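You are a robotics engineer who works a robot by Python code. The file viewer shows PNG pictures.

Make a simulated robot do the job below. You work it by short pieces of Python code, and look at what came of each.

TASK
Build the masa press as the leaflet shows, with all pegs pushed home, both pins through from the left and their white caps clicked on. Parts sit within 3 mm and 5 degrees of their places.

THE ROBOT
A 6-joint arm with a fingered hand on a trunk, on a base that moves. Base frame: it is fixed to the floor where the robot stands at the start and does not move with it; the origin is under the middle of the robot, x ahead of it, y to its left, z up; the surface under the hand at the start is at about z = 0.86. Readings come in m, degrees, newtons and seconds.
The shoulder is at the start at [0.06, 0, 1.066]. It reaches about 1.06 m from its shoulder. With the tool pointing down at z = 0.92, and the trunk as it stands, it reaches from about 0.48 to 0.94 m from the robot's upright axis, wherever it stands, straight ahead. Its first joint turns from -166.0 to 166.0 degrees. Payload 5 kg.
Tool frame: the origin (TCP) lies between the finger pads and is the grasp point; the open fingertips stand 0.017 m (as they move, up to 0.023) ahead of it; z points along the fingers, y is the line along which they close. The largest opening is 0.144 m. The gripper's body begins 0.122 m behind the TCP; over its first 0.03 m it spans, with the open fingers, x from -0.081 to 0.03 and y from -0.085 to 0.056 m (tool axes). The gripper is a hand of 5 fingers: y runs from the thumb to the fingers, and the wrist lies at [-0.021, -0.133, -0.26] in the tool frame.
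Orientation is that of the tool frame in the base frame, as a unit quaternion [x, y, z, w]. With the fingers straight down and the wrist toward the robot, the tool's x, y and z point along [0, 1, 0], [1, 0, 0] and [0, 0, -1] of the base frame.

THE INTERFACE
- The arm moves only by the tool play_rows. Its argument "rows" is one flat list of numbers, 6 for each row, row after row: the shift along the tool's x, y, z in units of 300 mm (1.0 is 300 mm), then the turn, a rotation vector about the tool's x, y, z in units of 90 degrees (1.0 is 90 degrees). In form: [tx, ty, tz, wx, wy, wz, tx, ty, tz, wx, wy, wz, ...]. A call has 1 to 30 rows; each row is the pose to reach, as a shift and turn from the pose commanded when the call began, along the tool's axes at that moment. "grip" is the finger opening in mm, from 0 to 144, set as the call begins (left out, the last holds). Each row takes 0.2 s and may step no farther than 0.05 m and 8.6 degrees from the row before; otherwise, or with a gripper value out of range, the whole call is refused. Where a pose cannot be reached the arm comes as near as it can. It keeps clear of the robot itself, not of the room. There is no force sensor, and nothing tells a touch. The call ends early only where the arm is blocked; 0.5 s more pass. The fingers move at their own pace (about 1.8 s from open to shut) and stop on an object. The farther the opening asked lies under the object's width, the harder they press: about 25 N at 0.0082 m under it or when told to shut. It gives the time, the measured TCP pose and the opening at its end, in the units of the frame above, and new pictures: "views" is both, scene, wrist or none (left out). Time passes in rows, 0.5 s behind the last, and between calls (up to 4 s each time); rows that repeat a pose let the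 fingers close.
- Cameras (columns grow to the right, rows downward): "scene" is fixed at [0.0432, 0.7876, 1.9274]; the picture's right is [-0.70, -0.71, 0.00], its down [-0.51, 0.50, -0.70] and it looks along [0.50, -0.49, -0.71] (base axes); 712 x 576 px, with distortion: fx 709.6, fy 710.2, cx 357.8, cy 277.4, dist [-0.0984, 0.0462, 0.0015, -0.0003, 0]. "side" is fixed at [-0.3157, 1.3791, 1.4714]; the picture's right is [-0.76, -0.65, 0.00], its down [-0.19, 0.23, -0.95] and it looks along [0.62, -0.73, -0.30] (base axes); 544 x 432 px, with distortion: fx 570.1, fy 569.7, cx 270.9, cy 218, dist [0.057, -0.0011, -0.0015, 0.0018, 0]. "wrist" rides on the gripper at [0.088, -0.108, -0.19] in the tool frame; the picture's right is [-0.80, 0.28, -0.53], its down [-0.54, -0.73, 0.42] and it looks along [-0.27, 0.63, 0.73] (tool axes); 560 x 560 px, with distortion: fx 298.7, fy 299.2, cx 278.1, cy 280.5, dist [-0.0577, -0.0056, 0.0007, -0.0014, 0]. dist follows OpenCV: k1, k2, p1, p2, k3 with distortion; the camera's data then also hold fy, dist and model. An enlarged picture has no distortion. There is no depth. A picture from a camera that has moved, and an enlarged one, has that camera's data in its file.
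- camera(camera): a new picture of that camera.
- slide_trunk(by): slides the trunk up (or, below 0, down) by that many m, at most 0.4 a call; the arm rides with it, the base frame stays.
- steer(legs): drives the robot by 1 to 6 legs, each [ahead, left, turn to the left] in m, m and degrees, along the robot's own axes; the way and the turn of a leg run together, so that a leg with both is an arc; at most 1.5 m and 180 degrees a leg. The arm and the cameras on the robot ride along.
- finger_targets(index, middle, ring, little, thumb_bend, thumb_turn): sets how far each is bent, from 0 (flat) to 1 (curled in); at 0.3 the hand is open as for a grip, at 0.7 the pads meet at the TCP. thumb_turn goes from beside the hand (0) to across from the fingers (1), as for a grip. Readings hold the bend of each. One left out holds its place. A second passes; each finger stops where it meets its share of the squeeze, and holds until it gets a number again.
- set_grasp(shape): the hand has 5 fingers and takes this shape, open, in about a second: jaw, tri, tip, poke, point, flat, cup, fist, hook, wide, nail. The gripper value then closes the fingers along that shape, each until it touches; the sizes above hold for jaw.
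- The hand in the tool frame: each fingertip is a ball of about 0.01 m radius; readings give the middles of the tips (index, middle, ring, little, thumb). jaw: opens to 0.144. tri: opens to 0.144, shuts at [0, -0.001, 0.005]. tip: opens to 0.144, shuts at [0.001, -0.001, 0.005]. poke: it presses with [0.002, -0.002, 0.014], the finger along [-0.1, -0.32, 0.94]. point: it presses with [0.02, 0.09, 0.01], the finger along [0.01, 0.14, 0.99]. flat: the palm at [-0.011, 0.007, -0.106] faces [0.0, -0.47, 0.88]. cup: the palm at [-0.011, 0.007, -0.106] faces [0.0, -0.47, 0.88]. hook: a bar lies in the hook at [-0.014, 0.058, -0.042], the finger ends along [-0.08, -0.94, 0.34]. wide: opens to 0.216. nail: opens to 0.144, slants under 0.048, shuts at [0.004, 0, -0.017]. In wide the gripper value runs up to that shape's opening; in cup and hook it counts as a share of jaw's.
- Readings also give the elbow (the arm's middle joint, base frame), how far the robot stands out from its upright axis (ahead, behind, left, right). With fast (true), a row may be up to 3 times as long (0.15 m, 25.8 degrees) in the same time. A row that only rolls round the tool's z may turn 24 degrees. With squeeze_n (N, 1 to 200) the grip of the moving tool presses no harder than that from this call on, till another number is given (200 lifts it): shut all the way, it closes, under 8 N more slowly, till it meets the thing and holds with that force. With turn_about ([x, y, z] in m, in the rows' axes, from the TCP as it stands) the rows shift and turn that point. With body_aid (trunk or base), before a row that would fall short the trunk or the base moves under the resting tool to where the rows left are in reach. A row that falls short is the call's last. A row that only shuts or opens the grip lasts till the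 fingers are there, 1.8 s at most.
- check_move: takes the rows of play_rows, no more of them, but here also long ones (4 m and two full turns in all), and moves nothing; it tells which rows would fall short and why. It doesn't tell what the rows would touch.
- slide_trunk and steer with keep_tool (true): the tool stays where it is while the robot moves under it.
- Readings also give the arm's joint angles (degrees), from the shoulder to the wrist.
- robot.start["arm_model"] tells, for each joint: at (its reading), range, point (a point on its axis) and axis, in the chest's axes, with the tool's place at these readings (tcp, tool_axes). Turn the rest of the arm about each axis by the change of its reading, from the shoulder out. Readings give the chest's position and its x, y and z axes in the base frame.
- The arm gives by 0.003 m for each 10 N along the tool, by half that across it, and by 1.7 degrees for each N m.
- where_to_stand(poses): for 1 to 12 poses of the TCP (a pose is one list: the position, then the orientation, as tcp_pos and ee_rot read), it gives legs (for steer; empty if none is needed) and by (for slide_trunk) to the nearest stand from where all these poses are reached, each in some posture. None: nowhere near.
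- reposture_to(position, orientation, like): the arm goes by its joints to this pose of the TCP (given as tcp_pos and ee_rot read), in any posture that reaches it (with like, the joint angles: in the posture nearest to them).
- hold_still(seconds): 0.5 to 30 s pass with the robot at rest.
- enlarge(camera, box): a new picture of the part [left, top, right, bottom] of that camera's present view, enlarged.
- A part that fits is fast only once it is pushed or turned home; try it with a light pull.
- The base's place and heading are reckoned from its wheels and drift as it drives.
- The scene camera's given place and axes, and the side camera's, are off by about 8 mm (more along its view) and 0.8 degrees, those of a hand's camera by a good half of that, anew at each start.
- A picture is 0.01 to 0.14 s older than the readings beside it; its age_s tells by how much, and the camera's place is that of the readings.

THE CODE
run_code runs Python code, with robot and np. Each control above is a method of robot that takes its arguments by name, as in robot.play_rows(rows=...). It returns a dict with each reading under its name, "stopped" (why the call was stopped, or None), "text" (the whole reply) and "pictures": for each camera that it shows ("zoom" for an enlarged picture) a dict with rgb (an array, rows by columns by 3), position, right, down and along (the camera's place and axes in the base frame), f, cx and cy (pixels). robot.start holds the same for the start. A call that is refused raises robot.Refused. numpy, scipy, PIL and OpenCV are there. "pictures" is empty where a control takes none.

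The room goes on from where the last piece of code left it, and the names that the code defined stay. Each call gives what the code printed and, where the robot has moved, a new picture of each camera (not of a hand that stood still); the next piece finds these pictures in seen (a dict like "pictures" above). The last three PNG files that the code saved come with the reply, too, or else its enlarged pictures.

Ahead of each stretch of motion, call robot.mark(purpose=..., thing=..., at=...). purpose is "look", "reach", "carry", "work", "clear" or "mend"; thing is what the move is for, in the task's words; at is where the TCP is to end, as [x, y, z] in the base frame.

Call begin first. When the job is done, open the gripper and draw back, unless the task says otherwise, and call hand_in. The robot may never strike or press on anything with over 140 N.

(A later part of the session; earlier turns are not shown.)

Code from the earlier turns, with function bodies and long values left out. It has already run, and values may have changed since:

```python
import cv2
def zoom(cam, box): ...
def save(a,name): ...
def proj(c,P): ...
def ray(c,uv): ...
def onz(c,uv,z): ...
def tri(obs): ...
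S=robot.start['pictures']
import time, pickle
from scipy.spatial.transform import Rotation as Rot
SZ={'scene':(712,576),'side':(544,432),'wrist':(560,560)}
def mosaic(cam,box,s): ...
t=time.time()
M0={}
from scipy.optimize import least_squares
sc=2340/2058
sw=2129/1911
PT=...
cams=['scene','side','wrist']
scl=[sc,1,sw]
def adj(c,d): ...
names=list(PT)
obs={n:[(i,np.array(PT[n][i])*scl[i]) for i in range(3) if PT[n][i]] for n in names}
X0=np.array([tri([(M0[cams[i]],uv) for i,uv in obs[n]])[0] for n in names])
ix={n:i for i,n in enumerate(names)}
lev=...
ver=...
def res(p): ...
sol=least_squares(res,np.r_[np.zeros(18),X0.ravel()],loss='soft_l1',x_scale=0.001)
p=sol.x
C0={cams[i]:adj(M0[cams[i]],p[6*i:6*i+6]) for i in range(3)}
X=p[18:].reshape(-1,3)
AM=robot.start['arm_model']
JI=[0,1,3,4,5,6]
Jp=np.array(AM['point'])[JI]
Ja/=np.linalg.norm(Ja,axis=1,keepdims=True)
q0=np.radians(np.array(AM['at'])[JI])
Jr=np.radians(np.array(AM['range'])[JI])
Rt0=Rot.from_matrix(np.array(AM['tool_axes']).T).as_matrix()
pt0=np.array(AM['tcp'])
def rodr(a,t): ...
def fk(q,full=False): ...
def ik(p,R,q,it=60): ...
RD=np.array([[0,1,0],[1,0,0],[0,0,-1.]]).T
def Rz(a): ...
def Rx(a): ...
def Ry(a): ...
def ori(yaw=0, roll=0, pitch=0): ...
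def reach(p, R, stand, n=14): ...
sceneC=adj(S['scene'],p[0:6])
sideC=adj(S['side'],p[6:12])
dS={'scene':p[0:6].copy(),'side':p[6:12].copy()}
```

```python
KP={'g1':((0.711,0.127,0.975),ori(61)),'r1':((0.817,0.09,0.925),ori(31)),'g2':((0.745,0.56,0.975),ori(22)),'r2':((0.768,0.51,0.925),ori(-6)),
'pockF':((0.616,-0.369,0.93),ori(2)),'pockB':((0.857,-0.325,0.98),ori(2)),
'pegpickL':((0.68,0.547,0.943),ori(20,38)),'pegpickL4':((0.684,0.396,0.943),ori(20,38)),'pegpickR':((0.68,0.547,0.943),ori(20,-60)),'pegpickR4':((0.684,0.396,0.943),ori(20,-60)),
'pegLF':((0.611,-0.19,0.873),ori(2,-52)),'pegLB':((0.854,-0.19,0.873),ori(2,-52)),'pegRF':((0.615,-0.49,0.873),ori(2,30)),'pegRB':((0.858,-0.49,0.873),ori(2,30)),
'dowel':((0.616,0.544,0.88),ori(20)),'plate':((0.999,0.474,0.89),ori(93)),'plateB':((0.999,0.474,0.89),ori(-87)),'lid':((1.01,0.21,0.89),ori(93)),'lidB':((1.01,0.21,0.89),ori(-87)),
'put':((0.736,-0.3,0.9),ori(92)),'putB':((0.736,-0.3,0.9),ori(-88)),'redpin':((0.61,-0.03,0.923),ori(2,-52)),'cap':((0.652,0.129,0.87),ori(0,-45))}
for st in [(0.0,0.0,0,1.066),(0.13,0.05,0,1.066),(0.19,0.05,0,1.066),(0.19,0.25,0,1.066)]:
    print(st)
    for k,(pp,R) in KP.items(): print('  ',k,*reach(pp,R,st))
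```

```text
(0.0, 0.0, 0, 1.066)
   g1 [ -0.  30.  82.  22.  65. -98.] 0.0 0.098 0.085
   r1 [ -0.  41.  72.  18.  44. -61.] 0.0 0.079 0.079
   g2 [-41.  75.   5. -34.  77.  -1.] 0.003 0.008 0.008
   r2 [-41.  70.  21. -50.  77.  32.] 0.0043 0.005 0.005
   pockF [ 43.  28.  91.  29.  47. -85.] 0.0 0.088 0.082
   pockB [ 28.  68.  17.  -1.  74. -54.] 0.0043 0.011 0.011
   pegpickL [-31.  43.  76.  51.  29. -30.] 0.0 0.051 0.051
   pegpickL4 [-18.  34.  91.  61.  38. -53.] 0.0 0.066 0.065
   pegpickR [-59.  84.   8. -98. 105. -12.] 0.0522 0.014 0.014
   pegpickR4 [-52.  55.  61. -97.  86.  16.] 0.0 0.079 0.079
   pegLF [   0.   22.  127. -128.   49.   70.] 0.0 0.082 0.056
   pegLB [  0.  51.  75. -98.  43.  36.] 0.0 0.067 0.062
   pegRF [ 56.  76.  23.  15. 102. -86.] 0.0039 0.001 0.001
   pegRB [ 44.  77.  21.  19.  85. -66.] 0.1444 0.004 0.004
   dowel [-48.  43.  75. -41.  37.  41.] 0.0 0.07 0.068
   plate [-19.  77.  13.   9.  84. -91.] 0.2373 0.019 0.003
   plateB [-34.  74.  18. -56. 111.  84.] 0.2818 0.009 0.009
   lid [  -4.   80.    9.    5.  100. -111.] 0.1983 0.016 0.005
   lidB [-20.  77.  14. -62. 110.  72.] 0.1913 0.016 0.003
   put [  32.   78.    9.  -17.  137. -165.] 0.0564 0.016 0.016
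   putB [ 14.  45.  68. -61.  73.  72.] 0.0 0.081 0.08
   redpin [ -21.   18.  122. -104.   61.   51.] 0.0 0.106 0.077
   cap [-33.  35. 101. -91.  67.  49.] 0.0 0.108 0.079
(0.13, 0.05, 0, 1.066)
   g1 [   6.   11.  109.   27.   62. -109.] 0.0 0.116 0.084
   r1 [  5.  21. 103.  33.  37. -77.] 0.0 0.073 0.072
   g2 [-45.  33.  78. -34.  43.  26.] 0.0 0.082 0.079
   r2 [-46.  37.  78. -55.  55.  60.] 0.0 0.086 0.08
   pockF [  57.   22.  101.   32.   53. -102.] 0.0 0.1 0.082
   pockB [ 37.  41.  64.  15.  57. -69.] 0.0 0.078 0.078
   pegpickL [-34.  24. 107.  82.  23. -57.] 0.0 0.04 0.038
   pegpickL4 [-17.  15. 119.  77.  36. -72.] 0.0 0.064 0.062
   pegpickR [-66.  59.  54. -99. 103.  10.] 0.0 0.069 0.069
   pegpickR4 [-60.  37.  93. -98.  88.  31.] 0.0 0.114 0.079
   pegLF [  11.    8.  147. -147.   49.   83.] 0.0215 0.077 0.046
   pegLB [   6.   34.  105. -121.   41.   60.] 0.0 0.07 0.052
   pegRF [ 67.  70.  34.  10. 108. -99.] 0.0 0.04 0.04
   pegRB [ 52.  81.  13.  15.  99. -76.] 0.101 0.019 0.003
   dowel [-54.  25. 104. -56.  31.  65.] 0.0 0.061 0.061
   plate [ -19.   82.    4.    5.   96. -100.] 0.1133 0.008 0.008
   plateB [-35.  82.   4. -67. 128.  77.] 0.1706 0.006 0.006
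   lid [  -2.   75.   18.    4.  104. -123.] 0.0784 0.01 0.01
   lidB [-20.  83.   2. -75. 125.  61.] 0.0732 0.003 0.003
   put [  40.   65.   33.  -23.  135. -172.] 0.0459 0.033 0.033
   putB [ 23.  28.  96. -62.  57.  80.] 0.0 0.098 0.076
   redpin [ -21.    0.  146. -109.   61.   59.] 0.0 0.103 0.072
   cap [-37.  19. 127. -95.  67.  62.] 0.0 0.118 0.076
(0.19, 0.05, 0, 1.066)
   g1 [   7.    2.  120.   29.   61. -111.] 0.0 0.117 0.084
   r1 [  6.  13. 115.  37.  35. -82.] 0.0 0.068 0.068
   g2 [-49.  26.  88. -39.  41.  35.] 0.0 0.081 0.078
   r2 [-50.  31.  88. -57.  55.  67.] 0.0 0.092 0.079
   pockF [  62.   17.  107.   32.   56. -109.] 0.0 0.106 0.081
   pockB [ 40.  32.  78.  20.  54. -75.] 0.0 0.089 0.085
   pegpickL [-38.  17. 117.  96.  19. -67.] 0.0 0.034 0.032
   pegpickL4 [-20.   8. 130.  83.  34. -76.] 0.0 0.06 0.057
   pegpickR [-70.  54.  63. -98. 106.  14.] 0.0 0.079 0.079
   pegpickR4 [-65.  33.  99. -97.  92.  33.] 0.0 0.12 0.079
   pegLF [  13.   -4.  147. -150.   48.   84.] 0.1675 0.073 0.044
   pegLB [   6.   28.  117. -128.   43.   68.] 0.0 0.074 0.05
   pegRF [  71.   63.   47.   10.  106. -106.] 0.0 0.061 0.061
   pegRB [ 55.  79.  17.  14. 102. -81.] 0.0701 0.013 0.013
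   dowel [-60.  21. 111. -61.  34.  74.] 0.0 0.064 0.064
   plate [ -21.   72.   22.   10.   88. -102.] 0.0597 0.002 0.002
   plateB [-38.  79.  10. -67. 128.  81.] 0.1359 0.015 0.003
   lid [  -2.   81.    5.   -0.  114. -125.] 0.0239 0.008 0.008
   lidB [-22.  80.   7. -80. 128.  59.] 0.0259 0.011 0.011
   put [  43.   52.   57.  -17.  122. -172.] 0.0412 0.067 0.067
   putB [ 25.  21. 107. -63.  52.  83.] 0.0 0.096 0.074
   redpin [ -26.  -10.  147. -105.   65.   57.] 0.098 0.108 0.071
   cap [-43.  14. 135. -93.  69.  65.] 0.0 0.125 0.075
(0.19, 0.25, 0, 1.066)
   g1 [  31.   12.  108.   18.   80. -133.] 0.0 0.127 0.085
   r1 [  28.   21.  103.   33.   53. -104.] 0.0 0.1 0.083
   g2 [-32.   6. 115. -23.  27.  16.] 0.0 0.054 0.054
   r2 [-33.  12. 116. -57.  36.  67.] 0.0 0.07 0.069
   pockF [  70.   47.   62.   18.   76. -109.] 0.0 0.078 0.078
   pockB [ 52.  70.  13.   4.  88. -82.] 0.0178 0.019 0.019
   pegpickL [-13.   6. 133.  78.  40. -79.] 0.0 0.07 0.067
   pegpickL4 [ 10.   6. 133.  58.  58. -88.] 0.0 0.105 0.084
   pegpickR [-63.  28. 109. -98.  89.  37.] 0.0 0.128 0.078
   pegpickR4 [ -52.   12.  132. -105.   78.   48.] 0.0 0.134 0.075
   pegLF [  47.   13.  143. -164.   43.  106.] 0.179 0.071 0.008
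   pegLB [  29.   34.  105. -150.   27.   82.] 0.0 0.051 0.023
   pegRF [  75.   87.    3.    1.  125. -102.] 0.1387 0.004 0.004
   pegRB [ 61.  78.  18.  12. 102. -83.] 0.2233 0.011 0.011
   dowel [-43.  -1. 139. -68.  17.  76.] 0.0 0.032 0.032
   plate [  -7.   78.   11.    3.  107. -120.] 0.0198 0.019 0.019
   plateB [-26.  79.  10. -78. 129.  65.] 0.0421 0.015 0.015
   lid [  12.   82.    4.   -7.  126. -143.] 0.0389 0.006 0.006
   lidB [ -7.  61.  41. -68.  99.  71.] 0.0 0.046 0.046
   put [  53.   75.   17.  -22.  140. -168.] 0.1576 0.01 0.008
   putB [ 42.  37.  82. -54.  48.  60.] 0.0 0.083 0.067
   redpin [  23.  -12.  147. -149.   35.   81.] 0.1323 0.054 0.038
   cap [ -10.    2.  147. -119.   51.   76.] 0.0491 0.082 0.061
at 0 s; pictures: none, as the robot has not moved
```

```python
lib=r'''
import numpy as np, cv2
from scipy.spatial.transform import Rotation as Rot
from scipy.optimize import least_squares
from scipy.ndimage import gaussian_filter1d
EX,EY,EZ=np.eye(3)
class G:
    # geometry in a part's own frame
    def __init__(s): s.lines=[]; s.circ=[]; s.cyl=[]; s.boxes=[]; s.scyl=[]
    def line(s,a,b,n1,n2=None,n=10): s.lines.append((np.array(a,float),np.array(b,float),np.array(n1,float),np.array(n1 if n2 is None else n2,float),n))
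    def box(s,lo,hi,n=(10,10,4),skip=(),solid=True):
        lo=np.array(lo,float);hi=np.array(hi,float); E=np.eye(3)
        if solid: s.boxes.append((lo,hi))
        for ax in range(3):
            u,v=(ax+1)%3,(ax+2)%3
            for su in (0,1):
                for sv in (0,1):
                    f1='xyz'[u]+'-+'[su]; f2='xyz'[v]+'-+'[sv]
                    if f1 in skip or f2 in skip or n[ax]==0: continue
                    a=lo.copy(); a[u]=(lo,hi)[su][u]; a[v]=(lo,hi)[sv][v]; b=a.copy(); b[ax]=hi[ax]
                    s.line(a,b,E[u]*(2*su-1),E[v]*(2*sv-1),n[ax])
    def rect(s,c,hx,hy,n=4):
        c=np.array(c,float); K=[c+[hx*a,hy*b,0] for a,b in ((1,1),(-1,1),(-1,-1),(1,-1))]
        for i in range(4): s.line(K[i],K[(i+1)%4],EZ,None,n)
    def hole(s,c,ax,r,n=12,mode='face'): s.circ.append((np.array(c,float),np.array(ax,float),r,n,mode))
    def rod(s,a,b,r,n=6,solid=True):
        s.cyl.append((np.array(a,float),np.array(b,float),r,n))
        if solid: s.scyl.append((np.array(a,float),np.array(b,float),r))
    def samples(s,c):
        P=[];T=[];V=[]
        for a,b,n1,n2,n in s.lines:
            t=(np.arange(n)+0.8)/(n+0.6); p=a+(b-a)*t[:,None]; d=c-p; d/=np.linalg.norm(d,axis=1,keepdims=True)
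            a1=d@n1;a2=d@n2
            P.append(p);T.append(np.tile((b-a)/np.linalg.norm(b-a),(n,1)));V.append(((a1>0.06)|(a2>0.06))&~((a1>0)&(a1<0.06))&~((a2>0)&(a2<0.06)))
        for cc,ax,r,n,mode in s.circ:
            u=np.cross(ax,EX if abs(ax[0])<0.7 else EY);u/=np.linalg.norm(u);v=np.cross(ax,u); th=np.arange(n)*2*np.pi/n+0.1
            rad=np.cos(th)[:,None]*u+np.sin(th)[:,None]*v; p=cc+r*rad; d=c-p; d/=np.linalg.norm(d,axis=1,keepdims=True)
            f=d@ax; g=(d*rad).sum(1)
            vis={'face':f>0.15,'rim':(f>0.1)|(g>0.1),'side':g>0.15,'sil':((f>0.1)&(g<-0.1))|((f<-0.1)&(g>0.1))}[mode]
            P.append(p);T.append(np.cross(ax,rad));V.append(vis)
        for a,b,r,n in s.cyl:
            ax=(b-a)/np.linalg.norm(b-a); w=(c-a)-((c-a)@ax)*ax; D=np.linalg.norm(w); w=w/D; v=np.cross(ax,w); k=min(r/D,0.99)
            t=(np.arange(n)+0.8)/(n+0.6)
            for sg in (1,-1):
                P.append(a+(b-a)*t[:,None]+r*(k*w+sg*np.sqrt(1-k*k)*v));T.append(np.tile(ax,(n,1)));V.append(np.ones(n,bool))
        if not P: return np.zeros((0,3)),np.zeros((0,3)),np.zeros(0,bool)
        return np.vstack(P),np.vstack(T),np.concatenate(V)
    def hides(s,c,P,m=0.0006):
        d=P-c; h=np.zeros(len(P),bool); d=np.where(np.abs(d)<1e-9,1e-9,d)
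        for lo,hi in s.boxes:
            t1=(lo+m-c)/d;t2=(hi-m-c)/d; tn=np.minimum(t1,t2).max(1);tf=np.maximum(t1,t2).min(1)
            h|=(tn<tf)&(tn<1)&(tf>0)
        for a,b,r in s.scyl:
            L=np.linalg.norm(b-a);ax=(b-a)/L;o=c-a;op=o-(o@ax)*ax;da=d@ax;dp=d-da[:,None]*ax;da=np.where(np.abs(da)<1e-9,1e-9,da)
            A=(dp*dp).sum(1);B=dp@op;C=op@op-(r-m)**2;D=B*B-A*C;sq=np.sqrt(np.maximum(D,0))
            u1=(m-o@ax)/da;u2=(L-m-o@ax)/da
            tn=np.maximum((-B-sq)/A,np.minimum(u1,u2));tf=np.minimum((-B+sq)/A,np.maximum(u1,u2))
            h|=(D>0)&(tn<tf)&(tn<1)&(tf>0)
        return h
def pj(v,pose,P):
    R,c=pose; Q=(P-c)@R; return np.stack([v['f']*Q[:,0]/Q[:,2]+v['cx'],v['f']*Q[:,1]/Q[:,2]+v['cy']],1),Q[:,2]
def edge_find(img,uv,nr,rng,half=3,sig=None):
    ss=np.arange(-rng-3,rng+3.01,0.5); ts=np.arange(-half,half+0.1,1.0); tg=np.stack([-nr[:,1],nr[:,0]],1)
    X=uv[:,None,None,:]+ss[None,:,None,None]*nr[:,None,None,:]+ts[None,None,:,None]*tg[:,None,None,:]
    N=len(uv); mp=X.reshape(N,-1,2).astype(np.float32)
    pr=cv2.remap(img,mp[...,0].copy(),mp[...,1].copy(),cv2.INTER_LINEAR).astype(np.float32).reshape(N,len(ss),len(ts),3)
    bad=(pr.sum(3)==0).any((1,2))
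    pr=pr.mean(2); g=np.linalg.norm(gaussian_filter1d(pr,1.6,axis=1,order=1,mode='nearest'),axis=2)*2
    pk=np.zeros_like(g,bool); pk[:,1:-1]=(g[:,1:-1]>=g[:,:-2])&(g[:,1:-1]>g[:,2:]); pk[:,np.abs(ss)>rng]=False
    sc=np.where(pk,np.minimum(g,25+0.1*g)*np.exp(-0.5*(ss/(sig or rng*0.8))**2),0); i=sc.argmax(1).clip(1,len(ss)-2); k=np.arange(N)
    a,b,c=g[k,i-1],g[k,i],g[k,i+1]; off=ss[i]+0.25*(a-c)/np.minimum(a-2*b+c,-1e-6)
    return off,np.where((sc[k,i]>0)&~bad,b,0)
'''
open('/workdir/runs/start0/efit.py','w').write(lib); exec(lib)
PM=dict(tz=0.8483,mh=0.0095,
 bL=0.312,bW=0.200,bH=0.039,pkx=0.034,pky=0.027,rx=-0.1215,ry=0.066,gx=0.1215,gy=0.028,dy=0.0508,dr=0.0065,sz=0.0247,sr=0.0065,
 plL=0.191,plW=0.191,plH=0.021,ldL=0.191,ldW=0.191,ldH=0.026,tbL=0.038,tbW=0.102,lh1=0.036,lh2=-0.035,lpx=-0.116,lpz=0.013,
 kL=0.121,kW=0.039,kH=0.024,vL=0.252,vW=0.028,vH=0.028,vpx=0.018,vhL=0.08,vhr=0.0135,
 poX=0.033,poY=0.024,gH=0.130,rH=0.078,capH=0.008,capI=0.005,h0=0.0168,gh1=0.1187,rh1=0.0667,por=0.0065,
 mL=0.545,mW=0.534,tL=0.61,tW=1.15,tT=0.03,
 pgL=0.089,pgHr=0.0105,pgHh=0.015,pgr=0.0055,rpL=0.180,gpL=0.105,pnHr=0.012,pnHh=0.015,pnr=0.0055,dwL=0.025,dwr=0.006,cpr=0.011,cpH=0.02,ch=0.002)
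OB={}
def addob(n,kind,x,y,z,yaw=0,zref=None):
    OB[n]=dict(kind=kind,zref=zref,R0=np.eye(3),frame=None)
    PM.update({n+'.x':x,n+'.y':y,n+'.z':z,n+'.a':0.,n+'.b':0.,n+'.c':np.radians(yaw)})
def obpose(n,P):
    o=OB[n]; z=P[n+'.z']+{None:0,'t':P['tz'],'m':P['tz']+P['mh']}[o['zref']]
    R=rodr(EZ,P[n+'.c'])@rodr(EY,P[n+'.b'])@rodr(EX,P[n+'.a'])@o['R0']; t=np.array([P[n+'.x'],P[n+'.y'],z])
    if o['frame']: Rf,tf=obpose(o['frame'],P); return Rf@R,Rf@t+tf
    return R,t
def geom(kind,P):
    g=G()
    if kind=='table':
        g.box([0,0,-P['tT']],[P['tL'],P['tW'],0],n=(14,30,0),skip=('x+','z-'))
    elif kind=='mat':
        g.box([-P['mL']/2,-P['mW']/2,0],[P['mL']/2,P['mW']/2,P['mh']],n=(20,20,0),skip=('z-',))
    elif kind=='base':
        L,W,H=P['bL']/2,P['bW']/2,P['bH']; g.box([-L,-W,0],[L,W,H],n=(20,14,3))
        for s in (1,-1):
            g.rect([P['rx'],s*P['ry'],H],P['pkx']/2,P['pky']/2); g.rect([P['gx'],s*P['gy'],H],P['pkx']/2,P['pky']/2)
            g.hole([0,s*P['dy'],H],EZ,P['dr'])
            for x in (P['rx'],P['gx']): g.hole([x,s*W,P['sz']],s*EY,P['sr'])
    elif kind=='plate': g.box([-P['plL']/2,-P['plW']/2,0],[P['plL']/2,P['plW']/2,P['plH']],n=(14,14,2))
    elif kind=='lid':
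        L,W,H,t,w=P['ldL']/2,P['ldW']/2,P['ldH'],P['tbL'],P['tbW']/2
        g.box([-L,-W,0],[L,W,H],n=(14,14,2),skip=('x-',)); g.box([-L-t,-w,0],[-L+0.002,w,H],n=(4,8,2),skip=('x+',))
        for s in (1,-1):
            g.line([-L,s*w,H],[-L,s*W,H],-EX,EZ,4);g.line([-L,s*w,0],[-L,s*W,0],-EX,-EZ,4);g.line([-L,s*W,0],[-L,s*W,H],-EX,s*EY,2)
            g.hole([P['lpx'],s*w,P['lpz']],s*EY,P['por'])
        for x in (P['lh1'],P['lh2']): g.hole([x,0,H],EZ,P['dr'])
    elif kind=='block': g.box([-P['kL']/2,-P['kW']/2,0],[P['kL']/2,P['kW']/2,P['kH']],n=(10,4,3))
    elif kind=='lever':
        e=P['vpx'];h=P['vH']/2; g.box([e-P['vL'],-P['vW']/2,0],[e,P['vW']/2,2*h],n=(20,3,3))
        for s in (1,-1): g.hole([0,s*P['vW']/2,h],s*EY,P['por'])
        g.rod([e-P['vL']-P['vhL']+0.008,0,h],[e-P['vL']-0.008,0,h],P['vhr'])
    elif kind in('gpost','rpost'):
        H=P[kind[0]+'H'];a,b=P['poX']/2,P['poY']/2; g.box([-a,-b,0],[a,b,H],n=(4,3,10),skip=('z-',))
        g.rect([0,0,H+P['capH']],a-P['capI'],b-P['capI'],3); g.boxes.append((np.array([-a+P['capI'],-b+P['capI'],H-0.002]),np.array([a-P['capI'],b-P['capI'],H+P['capH']])))
        for s in (1,-1):
            for z in (P['h0'],P[kind[0]+'h1']): g.hole([0,s*b,z],s*EY,P['por'])
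    elif kind in('peg','rpin','gpin'):  # origin: top of the head, shaft along -z
        L=P[{'peg':'pgL','rpin':'rpL','gpin':'gpL'}[kind]]; k='pg' if kind=='peg' else 'pn'; R,h,r,c=P[k+'Hr'],P[k+'Hh'],P[k+'r'],P['ch']
        g.rod([0,0,-h],[0,0,-c],R,3); g.rod([0,0,-L+0.004],[0,0,-h],r,10 if kind!='rpin' else 20)
        g.hole([0,0,0],EZ,R-c,16,'face'); g.hole([0,0,-h],-EZ,R,16,'rim')
    elif kind=='dowel':  # origin: top
        g.rod([0,0,-P['dwL']+0.002],[0,0,-0.003],P['dwr'],6); g.hole([0,0,0],EZ,P['dwr']-P.get('dch',0.002),12,'face')
    elif kind=='cap':  # origin: closed end
        g.rod([0,0,-P['cpH']],[0,0,-0.003],P['cpr'],5); g.hole([0,0,0],EZ,P['cpr']-P.get('cch',0.002),16,'face'); g.hole([0,0,-P['cpH']],-EZ,P['cpr'],16,'rim')
    elif kind in('sock','dsock'):
        h=P[kind+'H']; g.rod([0,0,0],[0,0,h],P[kind+'r'],4 if kind=='sock' else 2); g.hole([0,0,h],EZ,P[kind+'r'],16,'rim')
    return g
PM.update(sockH=0.034,sockr=0.0112,dsockH=0.011,dsockr=0.012,dch=0.002,cch=0.002)
addob('table','table',0.5604,-0.453,0,1.97,'t'); addob('mat','mat',0.8544,0.3302,0,3.16,'t'); addob('base','base',0.7355,-0.3003,0,1.7,'t')
addob('plate','plate',0.999,0.4744,0.0235,3.15,'m'); addob('lid','lid',1.0129,0.2122,0.023,3.0,'m'); addob('block','block',0.8326,0.3555,0,93.5,'m')
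addob('lever','lever',0.7688,0.1505,0,-87,'m')
addob('g1','gpost',0.7085,0.130,0,61.4,'m');addob('r1','rpost',0.8155,0.0915,0,31,'m');addob('g2','gpost',0.742,0.560,0,21.6,'m');addob('r2','rpost',0.768,0.510,0,-6.4,'m')
for i,(x,y) in enumerate([(0.6763,0.5477),(0.6798,0.497),(0.6818,0.4463),(0.6845,0.3963)]): addob(f'peg{i+1}','peg',x,y,0.0923,0,'m'); addob(f'ps{i+1}','sock',x,y,0,0,'m')
for i,(x,y) in enumerate([(0.6158,0.5444),(0.6187,0.4934),(0.6215,0.4429),(0.6236,0.393)]): addob(f'd{i+1}','dowel',x,y,0.0262,0,'m'); addob(f'ds{i+1}','dsock',x,y,0,0,'m')
addob('rpin','rpin',0.6868,0.3416,0.183,0,'m');addob('gpin','gpin',0.69,0.2857,0.1083,0,'m');addob('rs','sock',0.6868,0.3416,0,0,'m');addob('gs','sock',0.69,0.2857,0,0,'m')
addob('cap1','cap',0.6519,0.1286,0.02,0,'m');addob('cap2','cap',0.8451,0.185,0.02,0,'m')
# cameras
for k in ('scene','side'):
    for i,a in enumerate('xyzabc'): PM[k+'.'+a]=dS[k][i]
for a in 'xyzabc': PM['he.'+a]=0.
def camR(c): return Rot.from_matrix(np.array([c['right'],c['down'],c['along']]).T).as_matrix()
# nominal hand-eye from the start reading
Rts=Rot.from_quat(robot.start['ee_rot']).as_matrix()
HE_t=Rts.T@(S['wrist']['position']-robot.start['tcp_pos']); HE_R=Rts.T@camR(S['wrist']); print(HE_t,HE_R.T)
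def six(P,k): return np.array([P[k+'.'+a] for a in 'xyzabc'])
def standT(P,st):
    d=six(P,st); c=STC[st]; R=Rot.from_rotvec(d[3:]).as_matrix(); return R,d[:3]+c-R@c
STC={}
def newstand(st,c):
    STC[st]=np.array([c[0],c[1],0.9])
    for a in 'xyzabc': PM[st+'.'+a]=0.
newstand('s0',(0,0))
def toolpose(v,P):
    Rt=camR(v)@HE_R.T; t=v['position']-Rt@HE_t
    Rs,ts=standT(P,v['st']); Rt=Rs@Rt; t=Rs@t+ts
    if v['id']+'.x' in P:
        d=six(P,v['id']); t=t+d[:3]; Rt=Rot.from_rotvec(d[3:]).as_matrix()@Rt
    return Rt,t
def vpose(v,P):
    if v['cam']!='wrist':
        d=six(P,v['cam']); return Rot.from_rotvec(d[3:]).as_matrix()@camR(v),v['position']+d[:3]
    Rt,t=toolpose(v,P); d=six(P,'he')
    return Rt@Rot.from_rotvec(d[3:]).as_matrix()@HE_R, t+Rt@(HE_t+d[:3])
def cal(v,P=None):
    R,c=vpose(v,P or PM); o=dict(v); o.update(position=c,right=R[:,0],down=R[:,1],along=R[:,2]); return o
M0['wrist'].update(st='s0',id='w0')
for a in 'xyzabc': PM['w0.'+a]=0.
dv=RD.T@p[15:18]; PM['he.a'],PM['he.b'],PM['he.c']=dv
def mkmask(v,polys,s=1):
    m=np.zeros(v['rgb'].shape[:2],np.uint8)
    for q in polys: cv2.fillPoly(m,[np.int32(np.array(q)*s)],1)
    v['mask']=m
mkmask(M0['wrist'],[[(935,950),(1160,790),(1260,770),(1911,1000),(1911,1800),(1600,1620),(1370,1270),(1100,1430),(850,1560),(770,1540),(790,1420),(970,1260),(1020,1130),(1100,1060),(1060,1060),(1045,1020),(1000,1035),(940,990)]],sw)
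mkmask(M0['scene'],[[(1448,620),(1475,470),(1600,370),(2058,150),(2058,420),(1790,560),(1795,790),(1728,790),(1690,620),(1680,590),(1655,520),(1600,520),(1540,610),(1490,640)]],sc)
def collect(v,obs,P,occl=None):
    pose=vpose(v,P); out={}; GG={n:(geom(OB[n]['kind'],P),)+obpose(n,P) for n in set(obs)|set(occl if occl is not None else v.get('occl',OB))}
    h,w=v['rgb'].shape[:2]
    for n in obs:
        g,R,t=GG[n]; Pl,T,V=g.samples(R.T@(pose[1]-t)); Pw=Pl@R.T+t; uv,z=pj(v,pose,Pw)
        V=V&(z>0.03)&(uv[:,0]>8)&(uv[:,1]>8)&(uv[:,0]<w-8)&(uv[:,1]<h-8)
        if not V.any(): continue
        for m,(g2,R2,t2) in GG.items():
            if V.any(): V[V]&=~g2.hides(R2.T@(pose[1]-t2),(Pw[V]-t2)@R2,m=0.0006 if m==n or m in('mat','table') else v.get('om',0.0003))
        if 'mask' in v and V.any(): V[V]&=v['mask'][uv[V,1].astype(int),uv[V,0].astype(int)]==0
        if not V.any(): continue
        uv2,_=pj(v,pose,Pw+1e-4*T@R.T); tg=uv2-uv; tg/=np.maximum(np.linalg.norm(tg,axis=1,keepdims=True),1e-9)
        out[n]=(np.where(V)[0],uv[V],np.stack([tg[V,1],-tg[V,0]],1))
    return out
def draw(v,obs=None,box=None,s=1,name='o.png',P=None,meas=None):
    P=P or PM; im=v['rgb']; box=box or (0,0,im.shape[1],im.shape[0]); l,t,r,b=[int(x) for x in box]; l=max(l,0);t=max(t,0)
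    im=cv2.resize(np.ascontiguousarray(im[t:b,l:r]),None,fx=s,fy=s,interpolation=cv2.INTER_CUBIC if s>1 else cv2.INTER_AREA)
    for n,(idx,uv,nr) in collect(v,obs if obs is not None else list(OB),P).items():
        for a,k in zip(uv,nr):
            c=(a-[l,t]+0.5)*s-0.5; d=np.array([-k[1],k[0]])*2.0
            cv2.line(im,tuple(np.int32((c-d)*16)),tuple(np.int32((c+d)*16)),(0,255,255),1,cv2.LINE_AA,4)
    if name: save(im,name)
    return im
draw(M0['scene'],box=(0,500,2340,2038),s=0.7,name='a.png'); draw(M0['wrist'],box=(0,200,1500,1800),s=0.7,name='b.png')
```

```text
[ 0.0871 -0.1071 -0.1875] [[-0.7939  0.2842 -0.5376]
 [-0.5445 -0.7259  0.4202]
 [-0.2708  0.6263  0.731 ]]
at 0 s; pictures: a.png, b.png
```

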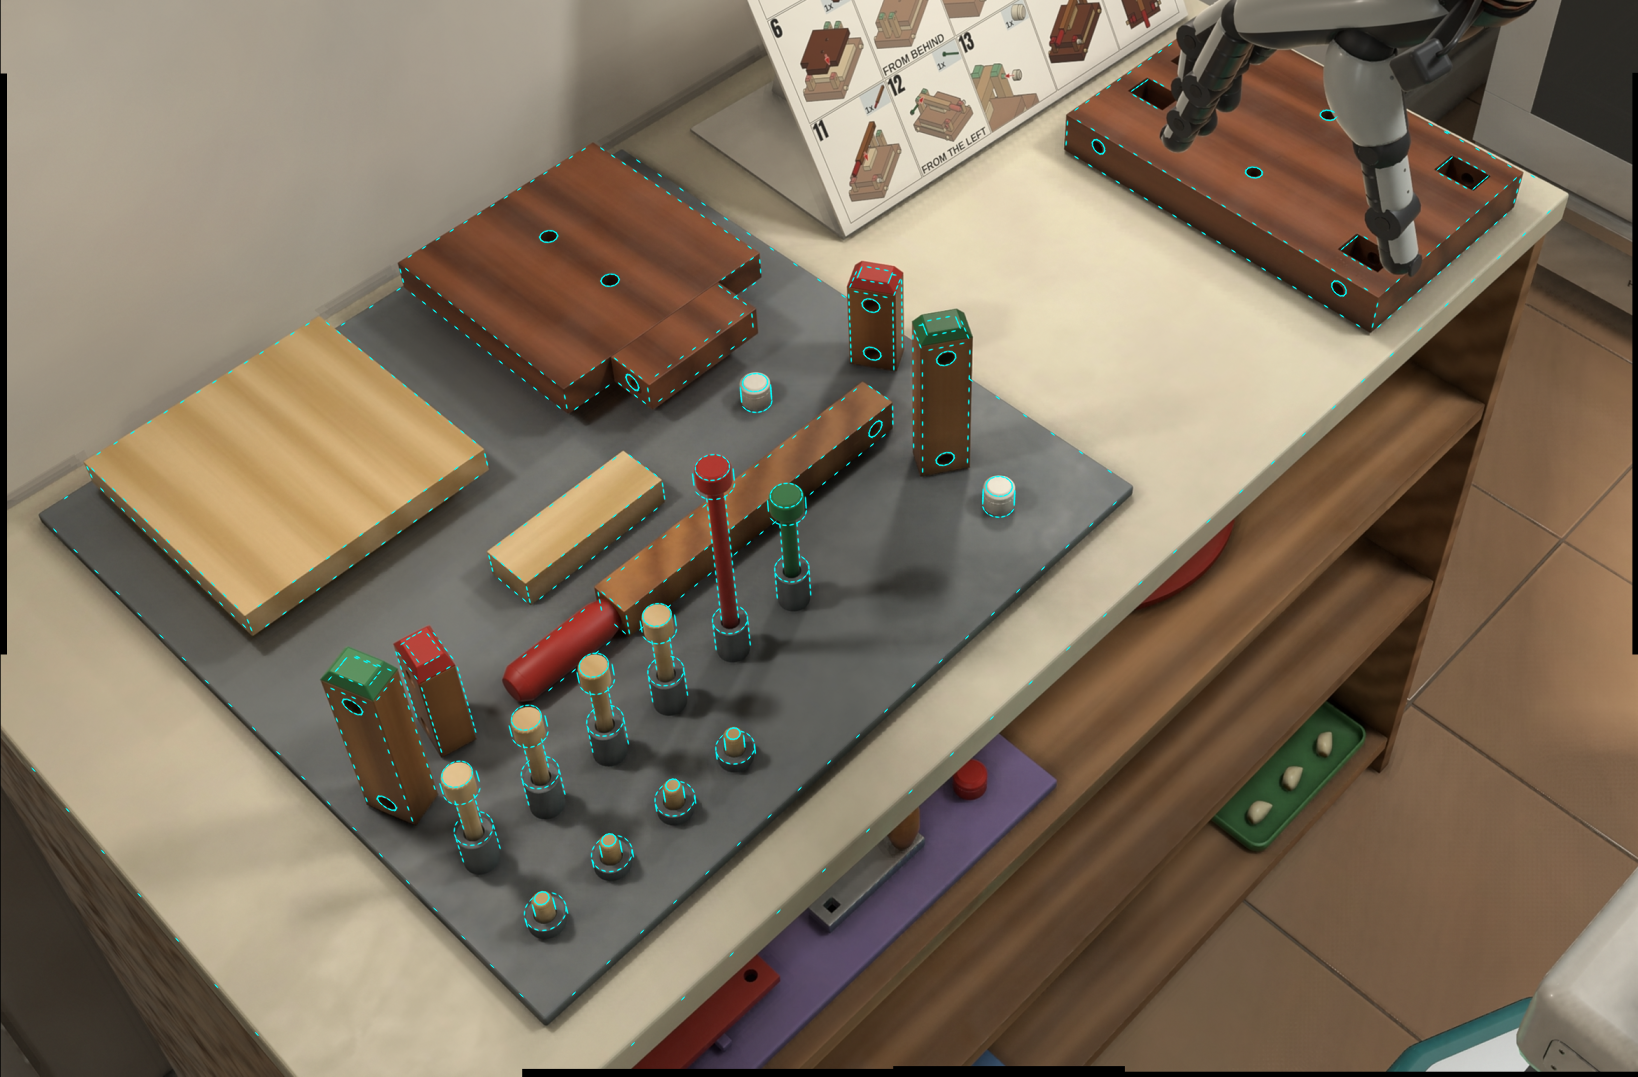

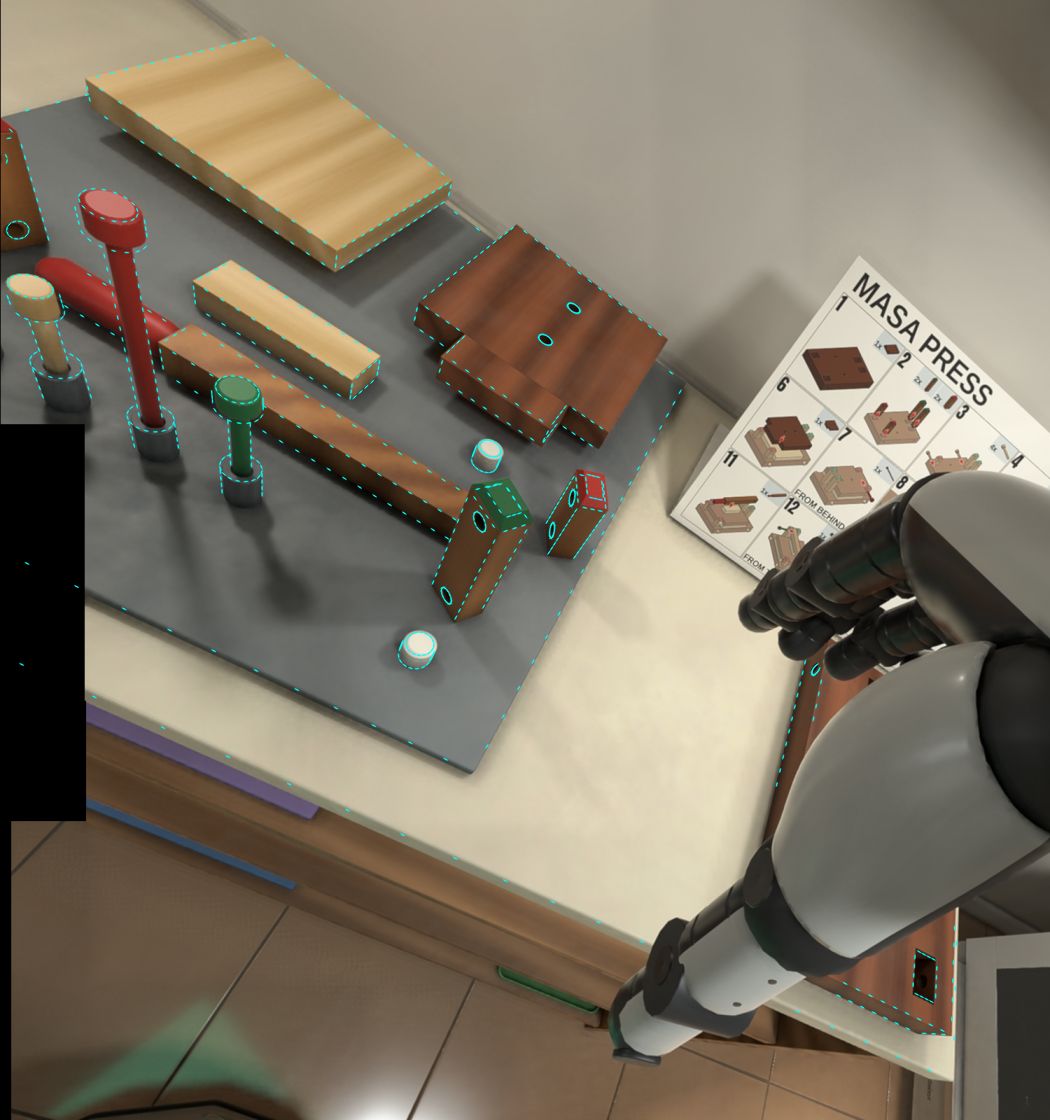

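```python
class Tr(dict):
    def __init__(s,d): super().__init__(d); s.used=set()
    def __getitem__(s,k): s.used.add(k); return dict.__getitem__(s,k)
    def get(s,k,d=None): s.used.add(k); return dict.get(s,k,d)
def blockres(v,n,m,P):
    pose=vpose(v,P); R,t=obpose(n,P); Pl,T,V=geom(OB[n]['kind'],P).samples(R.T@(pose[1]-t))
    uv,_=pj(v,pose,Pl[m[0]]@R.T+t); return ((uv-m[1])*m[2]).sum(1)*m[3]
def measure(v,obs,P,rng,gmin=3.0):
    out={}
    for n,(idx,uv,nr) in collect(v,obs,P).items():
        off,g=edge_find(v['rgb'],uv,nr,rng,half=2 if OB[n]['kind'] not in('table','mat','plate') else 4); ok=g>gmin
        if ok.any(): out[n]=(idx[ok],(uv+off[:,None]*nr)[ok],nr[ok],np.minimum(1,np.sqrt(g[ok]/10))/v.get('sig',0.7))
    return out
def fit(VO,free,rngs=(8,5,3),prior={},P=None,extra=None,it=2,verbose=True):
    # VO: list of (view, objects); prior: name->(mean,sigma); others get a weak pull to where they began
    P=P if P is not None else PM; free=list(dict.fromkeys(free)); ixx={k:i for i,k in enumerate(free)}; N=len(free); st={k:P[k] for k in free}
    for rng in rngs:
        B=[(v,n,m) for v,obs in VO for n,m in measure(v,obs,P,rng*v.get('rs',1)).items()]
        for _ in range(it):
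            H=np.zeros((N,N));b=np.zeros(N); stat={}
            fs=[(lambda Q,v=v,n=n,m=m:blockres(v,n,m,Q),(v.get('id',v['cam']),n),True) for v,n,m in B]+[(f,('x',i),False) for i,f in enumerate(extra or [])]
            for f,tag,rob in fs:
                T=Tr(P); r=f(T); ks=[k for k in T.used if k in ixx]; stat[tag]=r
                if not ks: continue
                J=np.zeros((len(r),len(ks)))
                for j,k in enumerate(ks):
                    o=P[k];P[k]=o+1e-5;J[:,j]=(f(P)-r)/1e-5;P[k]=o
                w=1/(1+(r/max(1.5,rng*0.4))**2) if rob else np.ones(len(r)); I=[ixx[k] for k in ks]
                H[np.ix_(I,I)]+=J.T@(J*w[:,None]); b[I]+=J.T@(r*w)
            for k in free:
                mu,sg=prior.get(k,(st[k],0.1 if k[-2:] in('.a','.b','.c') else 0.01)); H[ixx[k],ixx[k]]+=1/sg**2; b[ixx[k]]+=(P[k]-mu)/sg**2
            d=-np.linalg.solve(H,b)
            for k in free: P[k]+=d[ixx[k]]
    sd=dict(zip(free,np.sqrt(np.diag(np.linalg.inv(H)))))
    if verbose:
        for vid in dict.fromkeys(t[0] for t in stat):
            r=np.concatenate([x for t,x in stat.items() if t[0]==vid]); print(' view',vid,'n',len(r),'med|r|',round(float(np.median(np.abs(r))),2),'out%',round(100*float(np.mean(np.abs(r)>2.5))))
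    return sd
def ks(n,a): return [n+'.'+x for x in a]
DIMS='tz mh bL bW bH pkx pky rx ry gx gy dy dr sz sr plL plW plH ldL ldW ldH tbL tbW lh1 lh2 lpx lpz kL kW kH vL vW vH vpx vhr poX poY gH rH capH capI h0 gh1 rh1 por mL mW tW tT pgHr pgHh pgr pnHr pnHh pnr dwr cpr cpH ch sockH sockr dsockH dsockr dch cch'.split()
def layout_free():
    F=[]
    for n,o in OB.items():
        k=o['kind']; F+=ks(n,{'plate':'xyzc','lid':'xyzc','peg':'xyz','rpin':'xyzab','gpin':'xyzab','dowel':'xyz','cap':'xyz','sock':'xy','dsock':'xy'}.get(k,'xyc'))
    return F
PRI={}
for k in('scene','side'):
    for a in 'xyz': PRI[k+'.'+a]=(0,0.008)
    for a in 'abc': PRI[k+'.'+a]=(0,np.radians(0.8))
for a in 'xyz': PRI['he.'+a]=(0,0.004)
for a in 'abc': PRI['he.'+a]=(0,np.radians(0.5))
def viewprior(id,s=0.0004,r=0.1):
    for a in 'xyzabc': PM.setdefault(id+'.'+a,0.); PRI[id+'.'+a]=(0,s if a in 'xyz' else np.radians(r))
viewprior('w0')
M0['scene']['id']='sc0';M0['side']['id']='sd0'
PM['capI']=0.004;PM['capH']=0.009;PM['poX']=0.032
t=time.time()
VO0=[(M0[k],list(OB)) for k in cams]
sd=fit(VO0,DIMS+layout_free()+ks('scene','xyzabc')+ks('side','xyzabc')+ks('he','xyzabc')+ks('w0','xyzabc'),prior=PRI,rngs=(7,5,3,3))
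print(time.time()-t)
def showdims(): print('  '.join(f'{k}={PM[k]*1000:.1f}' for k in DIMS))
def showob(ns=None):
    for n in ns or OB:
        R,t=obpose(n,PM); print(n,t,np.degrees([PM[n+'.'+a] for a in 'abc']).round(2))
showdims(); showob()
for k in('scene','side','he'): print(k,six(PM,k)[:3],np.degrees(six(PM,k)[3:]))
draw(M0['side'],box=(600,650,1500,1300),s=1.6,name='a.png')
```

```text
view sc0 n 1524 med|r| 0.29 out% 3
 view sd0 n 1506 med|r| 0.23 out% 3
 view w0 n 861 med|r| 0.26 out% 2
35.5724823474884
tz=847.6  mh=10.7  bL=312.5  bW=202.4  bH=40.8  pkx=37.3  pky=24.8  rx=-121.4  ry=65.8  gx=121.2  gy=28.3  dy=50.5  dr=6.2  sz=26.2  sr=5.6  plL=191.6  plW=191.7  plH=21.6  ldL=191.7  ldW=191.6  ldH=25.7  tbL=41.4  tbW=104.9  lh1=35.4  lh2=-35.3  lpx=-121.3  lpz=12.9  kL=120.9  kW=40.0  kH=24.1  vL=252.5  vW=29.9  vH=28.1  vpx=19.8  vhr=13.6  poX=35.8  poY=23.9  gH=133.8  rH=82.0  capH=7.6  capI=5.4  h0=15.7  gh1=117.7  rh1=66.2  por=5.7  mL=544.3  mW=535.2  tW=1151.7  tT=30.0  pgHr=9.1  pgHh=15.4  pgr=5.0  pnHr=11.0  pnHh=12.2  pnr=4.9  dwr=6.1  cpr=11.0  cpH=17.1  ch=0.2  sockH=30.2  sockr=10.8  dsockH=9.9  dsockr=11.3  dch=1.3  cch=-0.0
table [ 0.5602 -0.4551  0.8476] [0.   0.   1.81]
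mat [0.8542 0.3298 0.8476] [0.   0.   3.16]
base [ 0.7349 -0.2989  0.8476] [0.   0.   1.65]
plate [0.9984 0.4743 0.8811] [0.   0.   3.12]
lid [1.0128 0.2118 0.8811] [0.   0.   3.11]
block [0.8324 0.3558 0.8583] [ 0.    0.   93.41]
lever [0.769  0.1526 0.8583] [  0.     0.   -87.14]
g1 [0.7081 0.1294 0.8583] [ 0.    0.   59.35]
r1 [0.8146 0.0917 0.8583] [ 0.    0.   32.33]
g2 [0.7424 0.5594 0.8583] [ 0.   0.  22.3]
r2 [0.7662 0.5108 0.8583] [ 0.    0.   -9.46]
peg1 [0.6757 0.548  0.9502] [0. 0. 0.]
ps1 [0.6756 0.5479 0.8583] [0. 0. 0.]
peg2 [0.6785 0.4975 0.9502] [0. 0. 0.]
ps2 [0.6784 0.4976 0.8583] [0. 0. 0.]
peg3 [0.6813 0.447  0.95  ] [0. 0. 0.]
ps3 [0.6812 0.4471 0.8583] [0. 0. 0.]
peg4 [0.684  0.3965 0.9501] [0. 0. 0.]
ps4 [0.6839 0.3966 0.8583] [0. 0. 0.]
d1 [0.6154 0.5445 0.8846] [0. 0. 0.]
ds1 [0.6151 0.5446 0.8583] [0. 0. 0.]
d2 [0.6182 0.4941 0.8846] [0. 0. 0.]
ds2 [0.6178 0.4941 0.8583] [0. 0. 0.]
d3 [0.6208 0.4436 0.8847] [0. 0. 0.]
ds3 [0.6205 0.4436 0.8583] [0. 0. 0.]
d4 [0.6235 0.3932 0.8847] [0. 0. 0.]
ds4 [0.6232 0.3932 0.8583] [0. 0. 0.]
rpin [0.6872 0.341  1.0399] [-0.03  0.09  0.  ]
gpin [0.69   0.2855 0.9652] [-0.09 -0.06  0.  ]
rs [0.687  0.341  0.8583] [0. 0. 0.]
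gs [0.69   0.2855 0.8583] [0. 0. 0.]
cap1 [0.652  0.1281 0.8761] [0. 0. 0.]
cap2 [0.8455 0.1845 0.876 ] [0. 0. 0.]
scene [0.0045 0.001  0.0041] [-0.6097 -0.0212 -0.2567]
side [ 0.0023 -0.0013 -0.0058] [ 0.4273 -0.0774 -0.3547]
he [-0.0007  0.0006 -0.0005] [-0.3393  0.4973 -0.3853]
at 0 s; pictures: a.png
```

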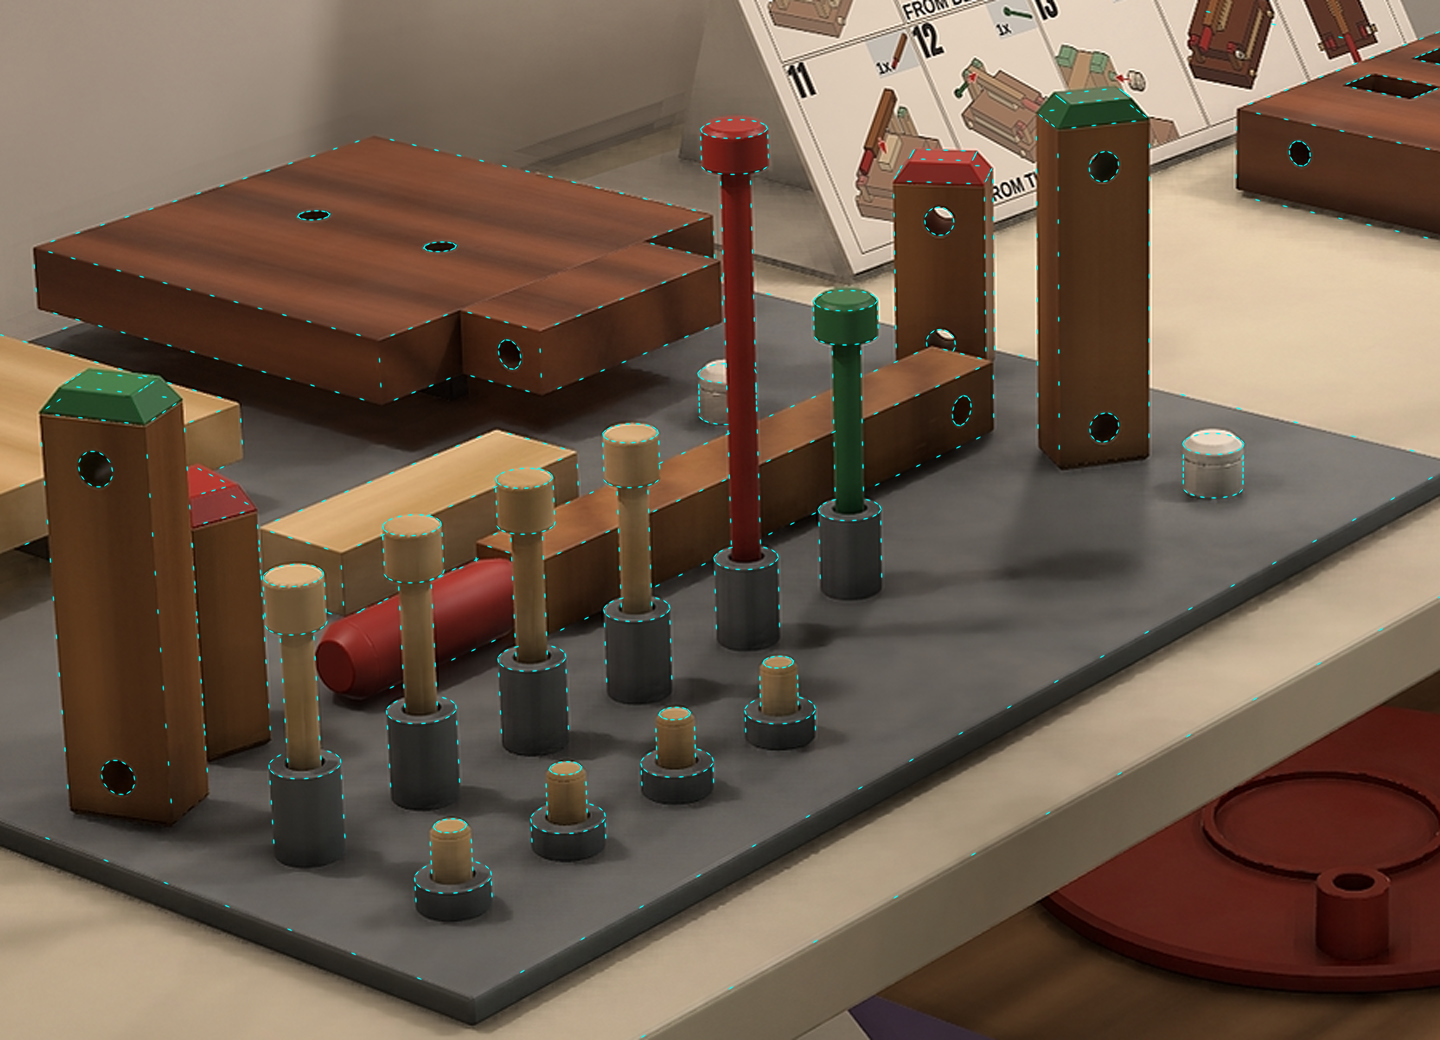

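```python
def ok(pp,R,st):
    q,e,sv,sm=reach(pp,R,st,n=6); mg=np.min(np.minimum(q-np.degrees(Jr[:,0]),np.degrees(Jr[:,1])-q))
    return sv if (e<1e-4 and mg>4) else 0
TS={'g2':[((0.742,0.56,0.975),ori(22,0,p_)) for p_ in (0,)],'r2':[((0.766,0.51,0.925),ori(-9,0,0))],'g1':[((0.708,0.129,0.975),ori(59))],
'pockB':[((0.857,-0.325,1.0),ori(2))],'pockF':[((0.616,-0.233,0.92),ori(2))],
'pkL':[((0.68,0.497,0.943),ori(y,40)) for y in (0,30)],'pkR':[((0.684,0.446,0.943),ori(y,-60)) for y in (50,80,110)],
'LF':[((0.611,-0.19,0.877),ori(2,-50,0))],'LFp':[((0.611,-0.19,0.877),Ry(20)@ori(2,-50,0))],'RB':[((0.858,-0.49,0.877),ori(2,30,0))],'RBp':[((0.858,-0.49,0.877),Ry(-15)@ori(2,30,0))],
'rpin':[((0.61,-0.03,0.927),ori(2,-50))],'rpin2':[((0.61,-0.21,0.927),ori(2,-50))],'capB':[((0.858,-0.37,0.98),ori(2,40))],'cap1':[((0.652,0.129,0.87),ori(y,-50)) for y in (0,40,80)],'d1':[((0.616,0.544,0.88),ori(30))]}
print(list(TS)); t=time.time()
for sx in (0.08,0.14,0.19):
  for sy in (-0.15,-0.05,0.05):
    for cz in (1.0,1.15):
        print((sx,sy,cz),' '.join(f'{k}:{max(ok(pp,R,(sx,sy,0,cz)) for pp,R in v)*1000:3.0f}' for k,v in TS.items()))
print(time.time()-t)
```

```text
['g2', 'r2', 'g1', 'pockB', 'pockF', 'pkL', 'pkR', 'LF', 'LFp', 'RB', 'RBp', 'rpin', 'rpin2', 'capB', 'cap1', 'd1']
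(0.08, -0.15, 1.0) g2:  0 r2:  0 g1:101 pockB: 86 pockF: 57 pkL: 63 pkR: 74 LF:108 LFp:115 RB:  0 RBp: 61 rpin:132 rpin2:107 capB: 57 cap1:108 d1: 60
(0.08, -0.15, 1.15) g2:  0 r2:  0 g1: 75 pockB: 71 pockF: 24 pkL: 48 pkR: 75 LF:103 LFp: 95 RB:  0 RBp: 57 rpin:123 rpin2:100 capB: 69 cap1:105 d1: 62
(0.08, -0.05, 1.0) g2: 19 r2:  5 g1:108 pockB: 72 pockF: 73 pkL: 69 pkR: 94 LF: 84 LFp: 94 RB:  0 RBp:  0 rpin:125 rpin2: 80 capB:  0 cap1:122 d1: 78
(0.08, -0.05, 1.15) g2: 57 r2: 46 g1: 86 pockB: 78 pockF: 42 pkL: 58 pkR: 94 LF: 93 LFp: 80 RB:  0 RBp:  0 rpin:113 rpin2: 86 capB:  0 cap1:116 d1: 50
(0.08, 0.05, 1.0) g2: 75 r2: 74 g1:113 pockB: 37 pockF: 90 pkL: 80 pkR: 95 LF: 62 LFp: 72 RB:  0 RBp:  0 rpin:102 rpin2: 53 capB:  0 cap1:124 d1: 64
(0.08, 0.05, 1.15) g2: 71 r2: 77 g1:100 pockB: 66 pockF: 60 pkL: 70 pkR: 97 LF: 88 LFp: 66 RB:  0 RBp:  0 rpin: 97 rpin2: 78 capB:  0 cap1:114 d1: 29
(0.14, -0.15, 1.0) g2:  0 r2:  0 g1: 99 pockB: 95 pockF: 57 pkL: 55 pkR: 84 LF:  0 LFp:119 RB: 62 RBp: 84 rpin:141 rpin2:  0 capB: 85 cap1:116 d1: 73
(0.14, -0.15, 1.15) g2:  0 r2:  0 g1: 67 pockB: 62 pockF:  0 pkL: 42 pkR: 85 LF:  0 LFp: 96 RB: 64 RBp: 81 rpin:130 rpin2:  0 capB: 91 cap1:113 d1: 64
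(0.14, -0.05, 1.0) g2: 59 r2: 57 g1:111 pockB: 89 pockF: 76 pkL: 62 pkR:103 LF:  0 LFp: 94 RB:  0 RBp: 22 rpin:134 rpin2:  0 capB: 41 cap1:130 d1: 77
(0.14, -0.05, 1.15) g2: 71 r2: 69 g1: 81 pockB: 76 pockF: 47 pkL: 54 pkR:102 LF:  0 LFp: 80 RB:  0 RBp:  0 rpin:117 rpin2:  0 capB: 59 cap1:122 d1: 48
(0.14, 0.05, 1.0) g2: 86 r2: 87 g1:122 pockB: 71 pockF: 94 pkL: 75 pkR:105 LF:  0 LFp: 68 RB:  0 RBp:  0 rpin:  0 rpin2:  0 capB:  0 cap1:132 d1: 62
(0.14, 0.05, 1.15) g2: 65 r2: 83 g1: 98 pockB: 81 pockF: 64 pkL: 68 pkR:105 LF:  0 LFp: 68 RB:  0 RBp:  0 rpin:  0 rpin2:  0 capB:  0 cap1:119 d1: 30
(0.19, -0.15, 1.0) g2:  0 r2:  0 g1: 94 pockB: 94 pockF:  0 pkL: 47 pkR: 90 LF:  0 LFp:122 RB: 82 RBp: 96 rpin:148 rpin2:  0 capB: 99 cap1:122 d1: 78
(0.19, -0.15, 1.15) g2: 44 r2: 22 g1: 60 pockB: 57 pockF:  0 pkL: 39 pkR: 91 LF:  0 LFp: 97 RB: 81 RBp: 93 rpin:136 rpin2:  0 capB:102 cap1:118 d1: 65
(0.19, -0.05, 1.0) g2: 73 r2: 72 g1:107 pockB: 97 pockF: 80 pkL: 55 pkR:109 LF:  0 LFp:  0 RB:  0 RBp: 61 rpin:  0 rpin2:  0 capB: 72 cap1:136 d1: 78
(0.19, -0.05, 1.15) g2: 75 r2: 80 g1: 77 pockB: 73 pockF:  0 pkL: 53 pkR:108 LF:  0 LFp:  0 RB: 18 RBp: 57 rpin:  0 rpin2:  0 capB: 81 cap1:127 d1: 49
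(0.19, 0.05, 1.0) g2: 90 r2: 94 g1:124 pockB: 86 pockF: 99 pkL: 69 pkR:113 LF:  0 LFp:  0 RB:  0 RBp:  0 rpin:  0 rpin2:  0 capB:  0 cap1:140 d1: 64
(0.19, 0.05, 1.15) g2: 63 r2: 87 g1: 97 pockB: 84 pockF: 70 pkL: 67 pkR:112 LF:  0 LFp:  0 RB:  0 RBp:  0 rpin:  0 rpin2:  0 capB:  0 cap1:123 d1: 34
15.723610877990723
at 0 s; pictures: none, as the robot has not moved
```

```python
LOG=[]
def rd(r,show=True):
    global last
    last=r; LOG.append({k:v for k,v in r.items() if k not in('pictures','text')})
    if show: print('t',r['clock'],'tcp',r['tcp_pos'],r['ee_rot'],'w',r['width'],'q',r['joint angles'],'chest',r['chest position'],'STOP' if r['stopped'] else '',r['stopped'] or '')
    return r
robot.mark(purpose='reach',thing='green post',at=[0.708,0.129,0.985])
r=rd(robot.set_grasp(shape='tip')); print(r['fingertips'],r['bend'])
r=rd(robot.steer(legs=[[0.10,0.025,0]])); print(r['text'])
```

```text
t 0.9 tcp [0.547, -0.0069, 1.1375] [0.708, 0.706, 0.0, 0.0] w 0.1402 q [4.5, -15.5, 0.0, 113.7, -10.1, 52.3, -20.1] chest [0.0003, 0.0004, 1.0653]  
[[0.0007, 0.0757, 0.0062], [-0.0129, -0.0048, -0.0604], [-0.0361, -0.0101, -0.0748], [-0.0523, -0.0131, -0.0794], [0.0003, -0.0828, 0.0034]] [0.32, 0.9, 0.94, 0.92, 0.31, 0.97]
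t 2.4 tcp [0.6471, 0.0184, 1.1368] [0.707, 0.707, 0.0, -0.001] w 0.1402 q [4.6, -15.5, 0.0, 113.8, -9.9, 52.3, -20.3] chest [0.0974, 0.0258, 1.0662]  
clock: 2.4
tcp_pos: [0.6471, 0.0184, 1.1368]
ee_rot: [0.707, 0.707, 0.0, -0.001]
width: 0.1402
shape: tip
bend: [0.32, 0.93, 0.95, 0.96, 0.32, 0.97]
fingertips: [[-0.0006, 0.076, 0.0065], [-0.0134, -0.0052, -0.067], [-0.0344, -0.0096, -0.0795], [-0.0514, -0.0121, -0.0864], [0.0003, -0.0828, 0.0034]]
joint angles: [4.6, -15.5, 0.0, 113.8, -9.9, 52.3, -20.3]
elbow: [0.1011, 0.0316, 1.4176]
trunk travel left (down, up): [-0.475, 0.115]
robot x, y, heading: [0.0987, 0.0222, 0.3]
stands out: [0.637, 0.319, 0.319, 0.319]
chest position: [0.0974, 0.0258, 1.0662]
chest axes: [[1.0, 0.0003, -0.0006], [-0.0003, 1.0, -0.0004], [0.0006, 0.0004, 1.0]]
at 2 s; pictures: scene, wrist, side
```

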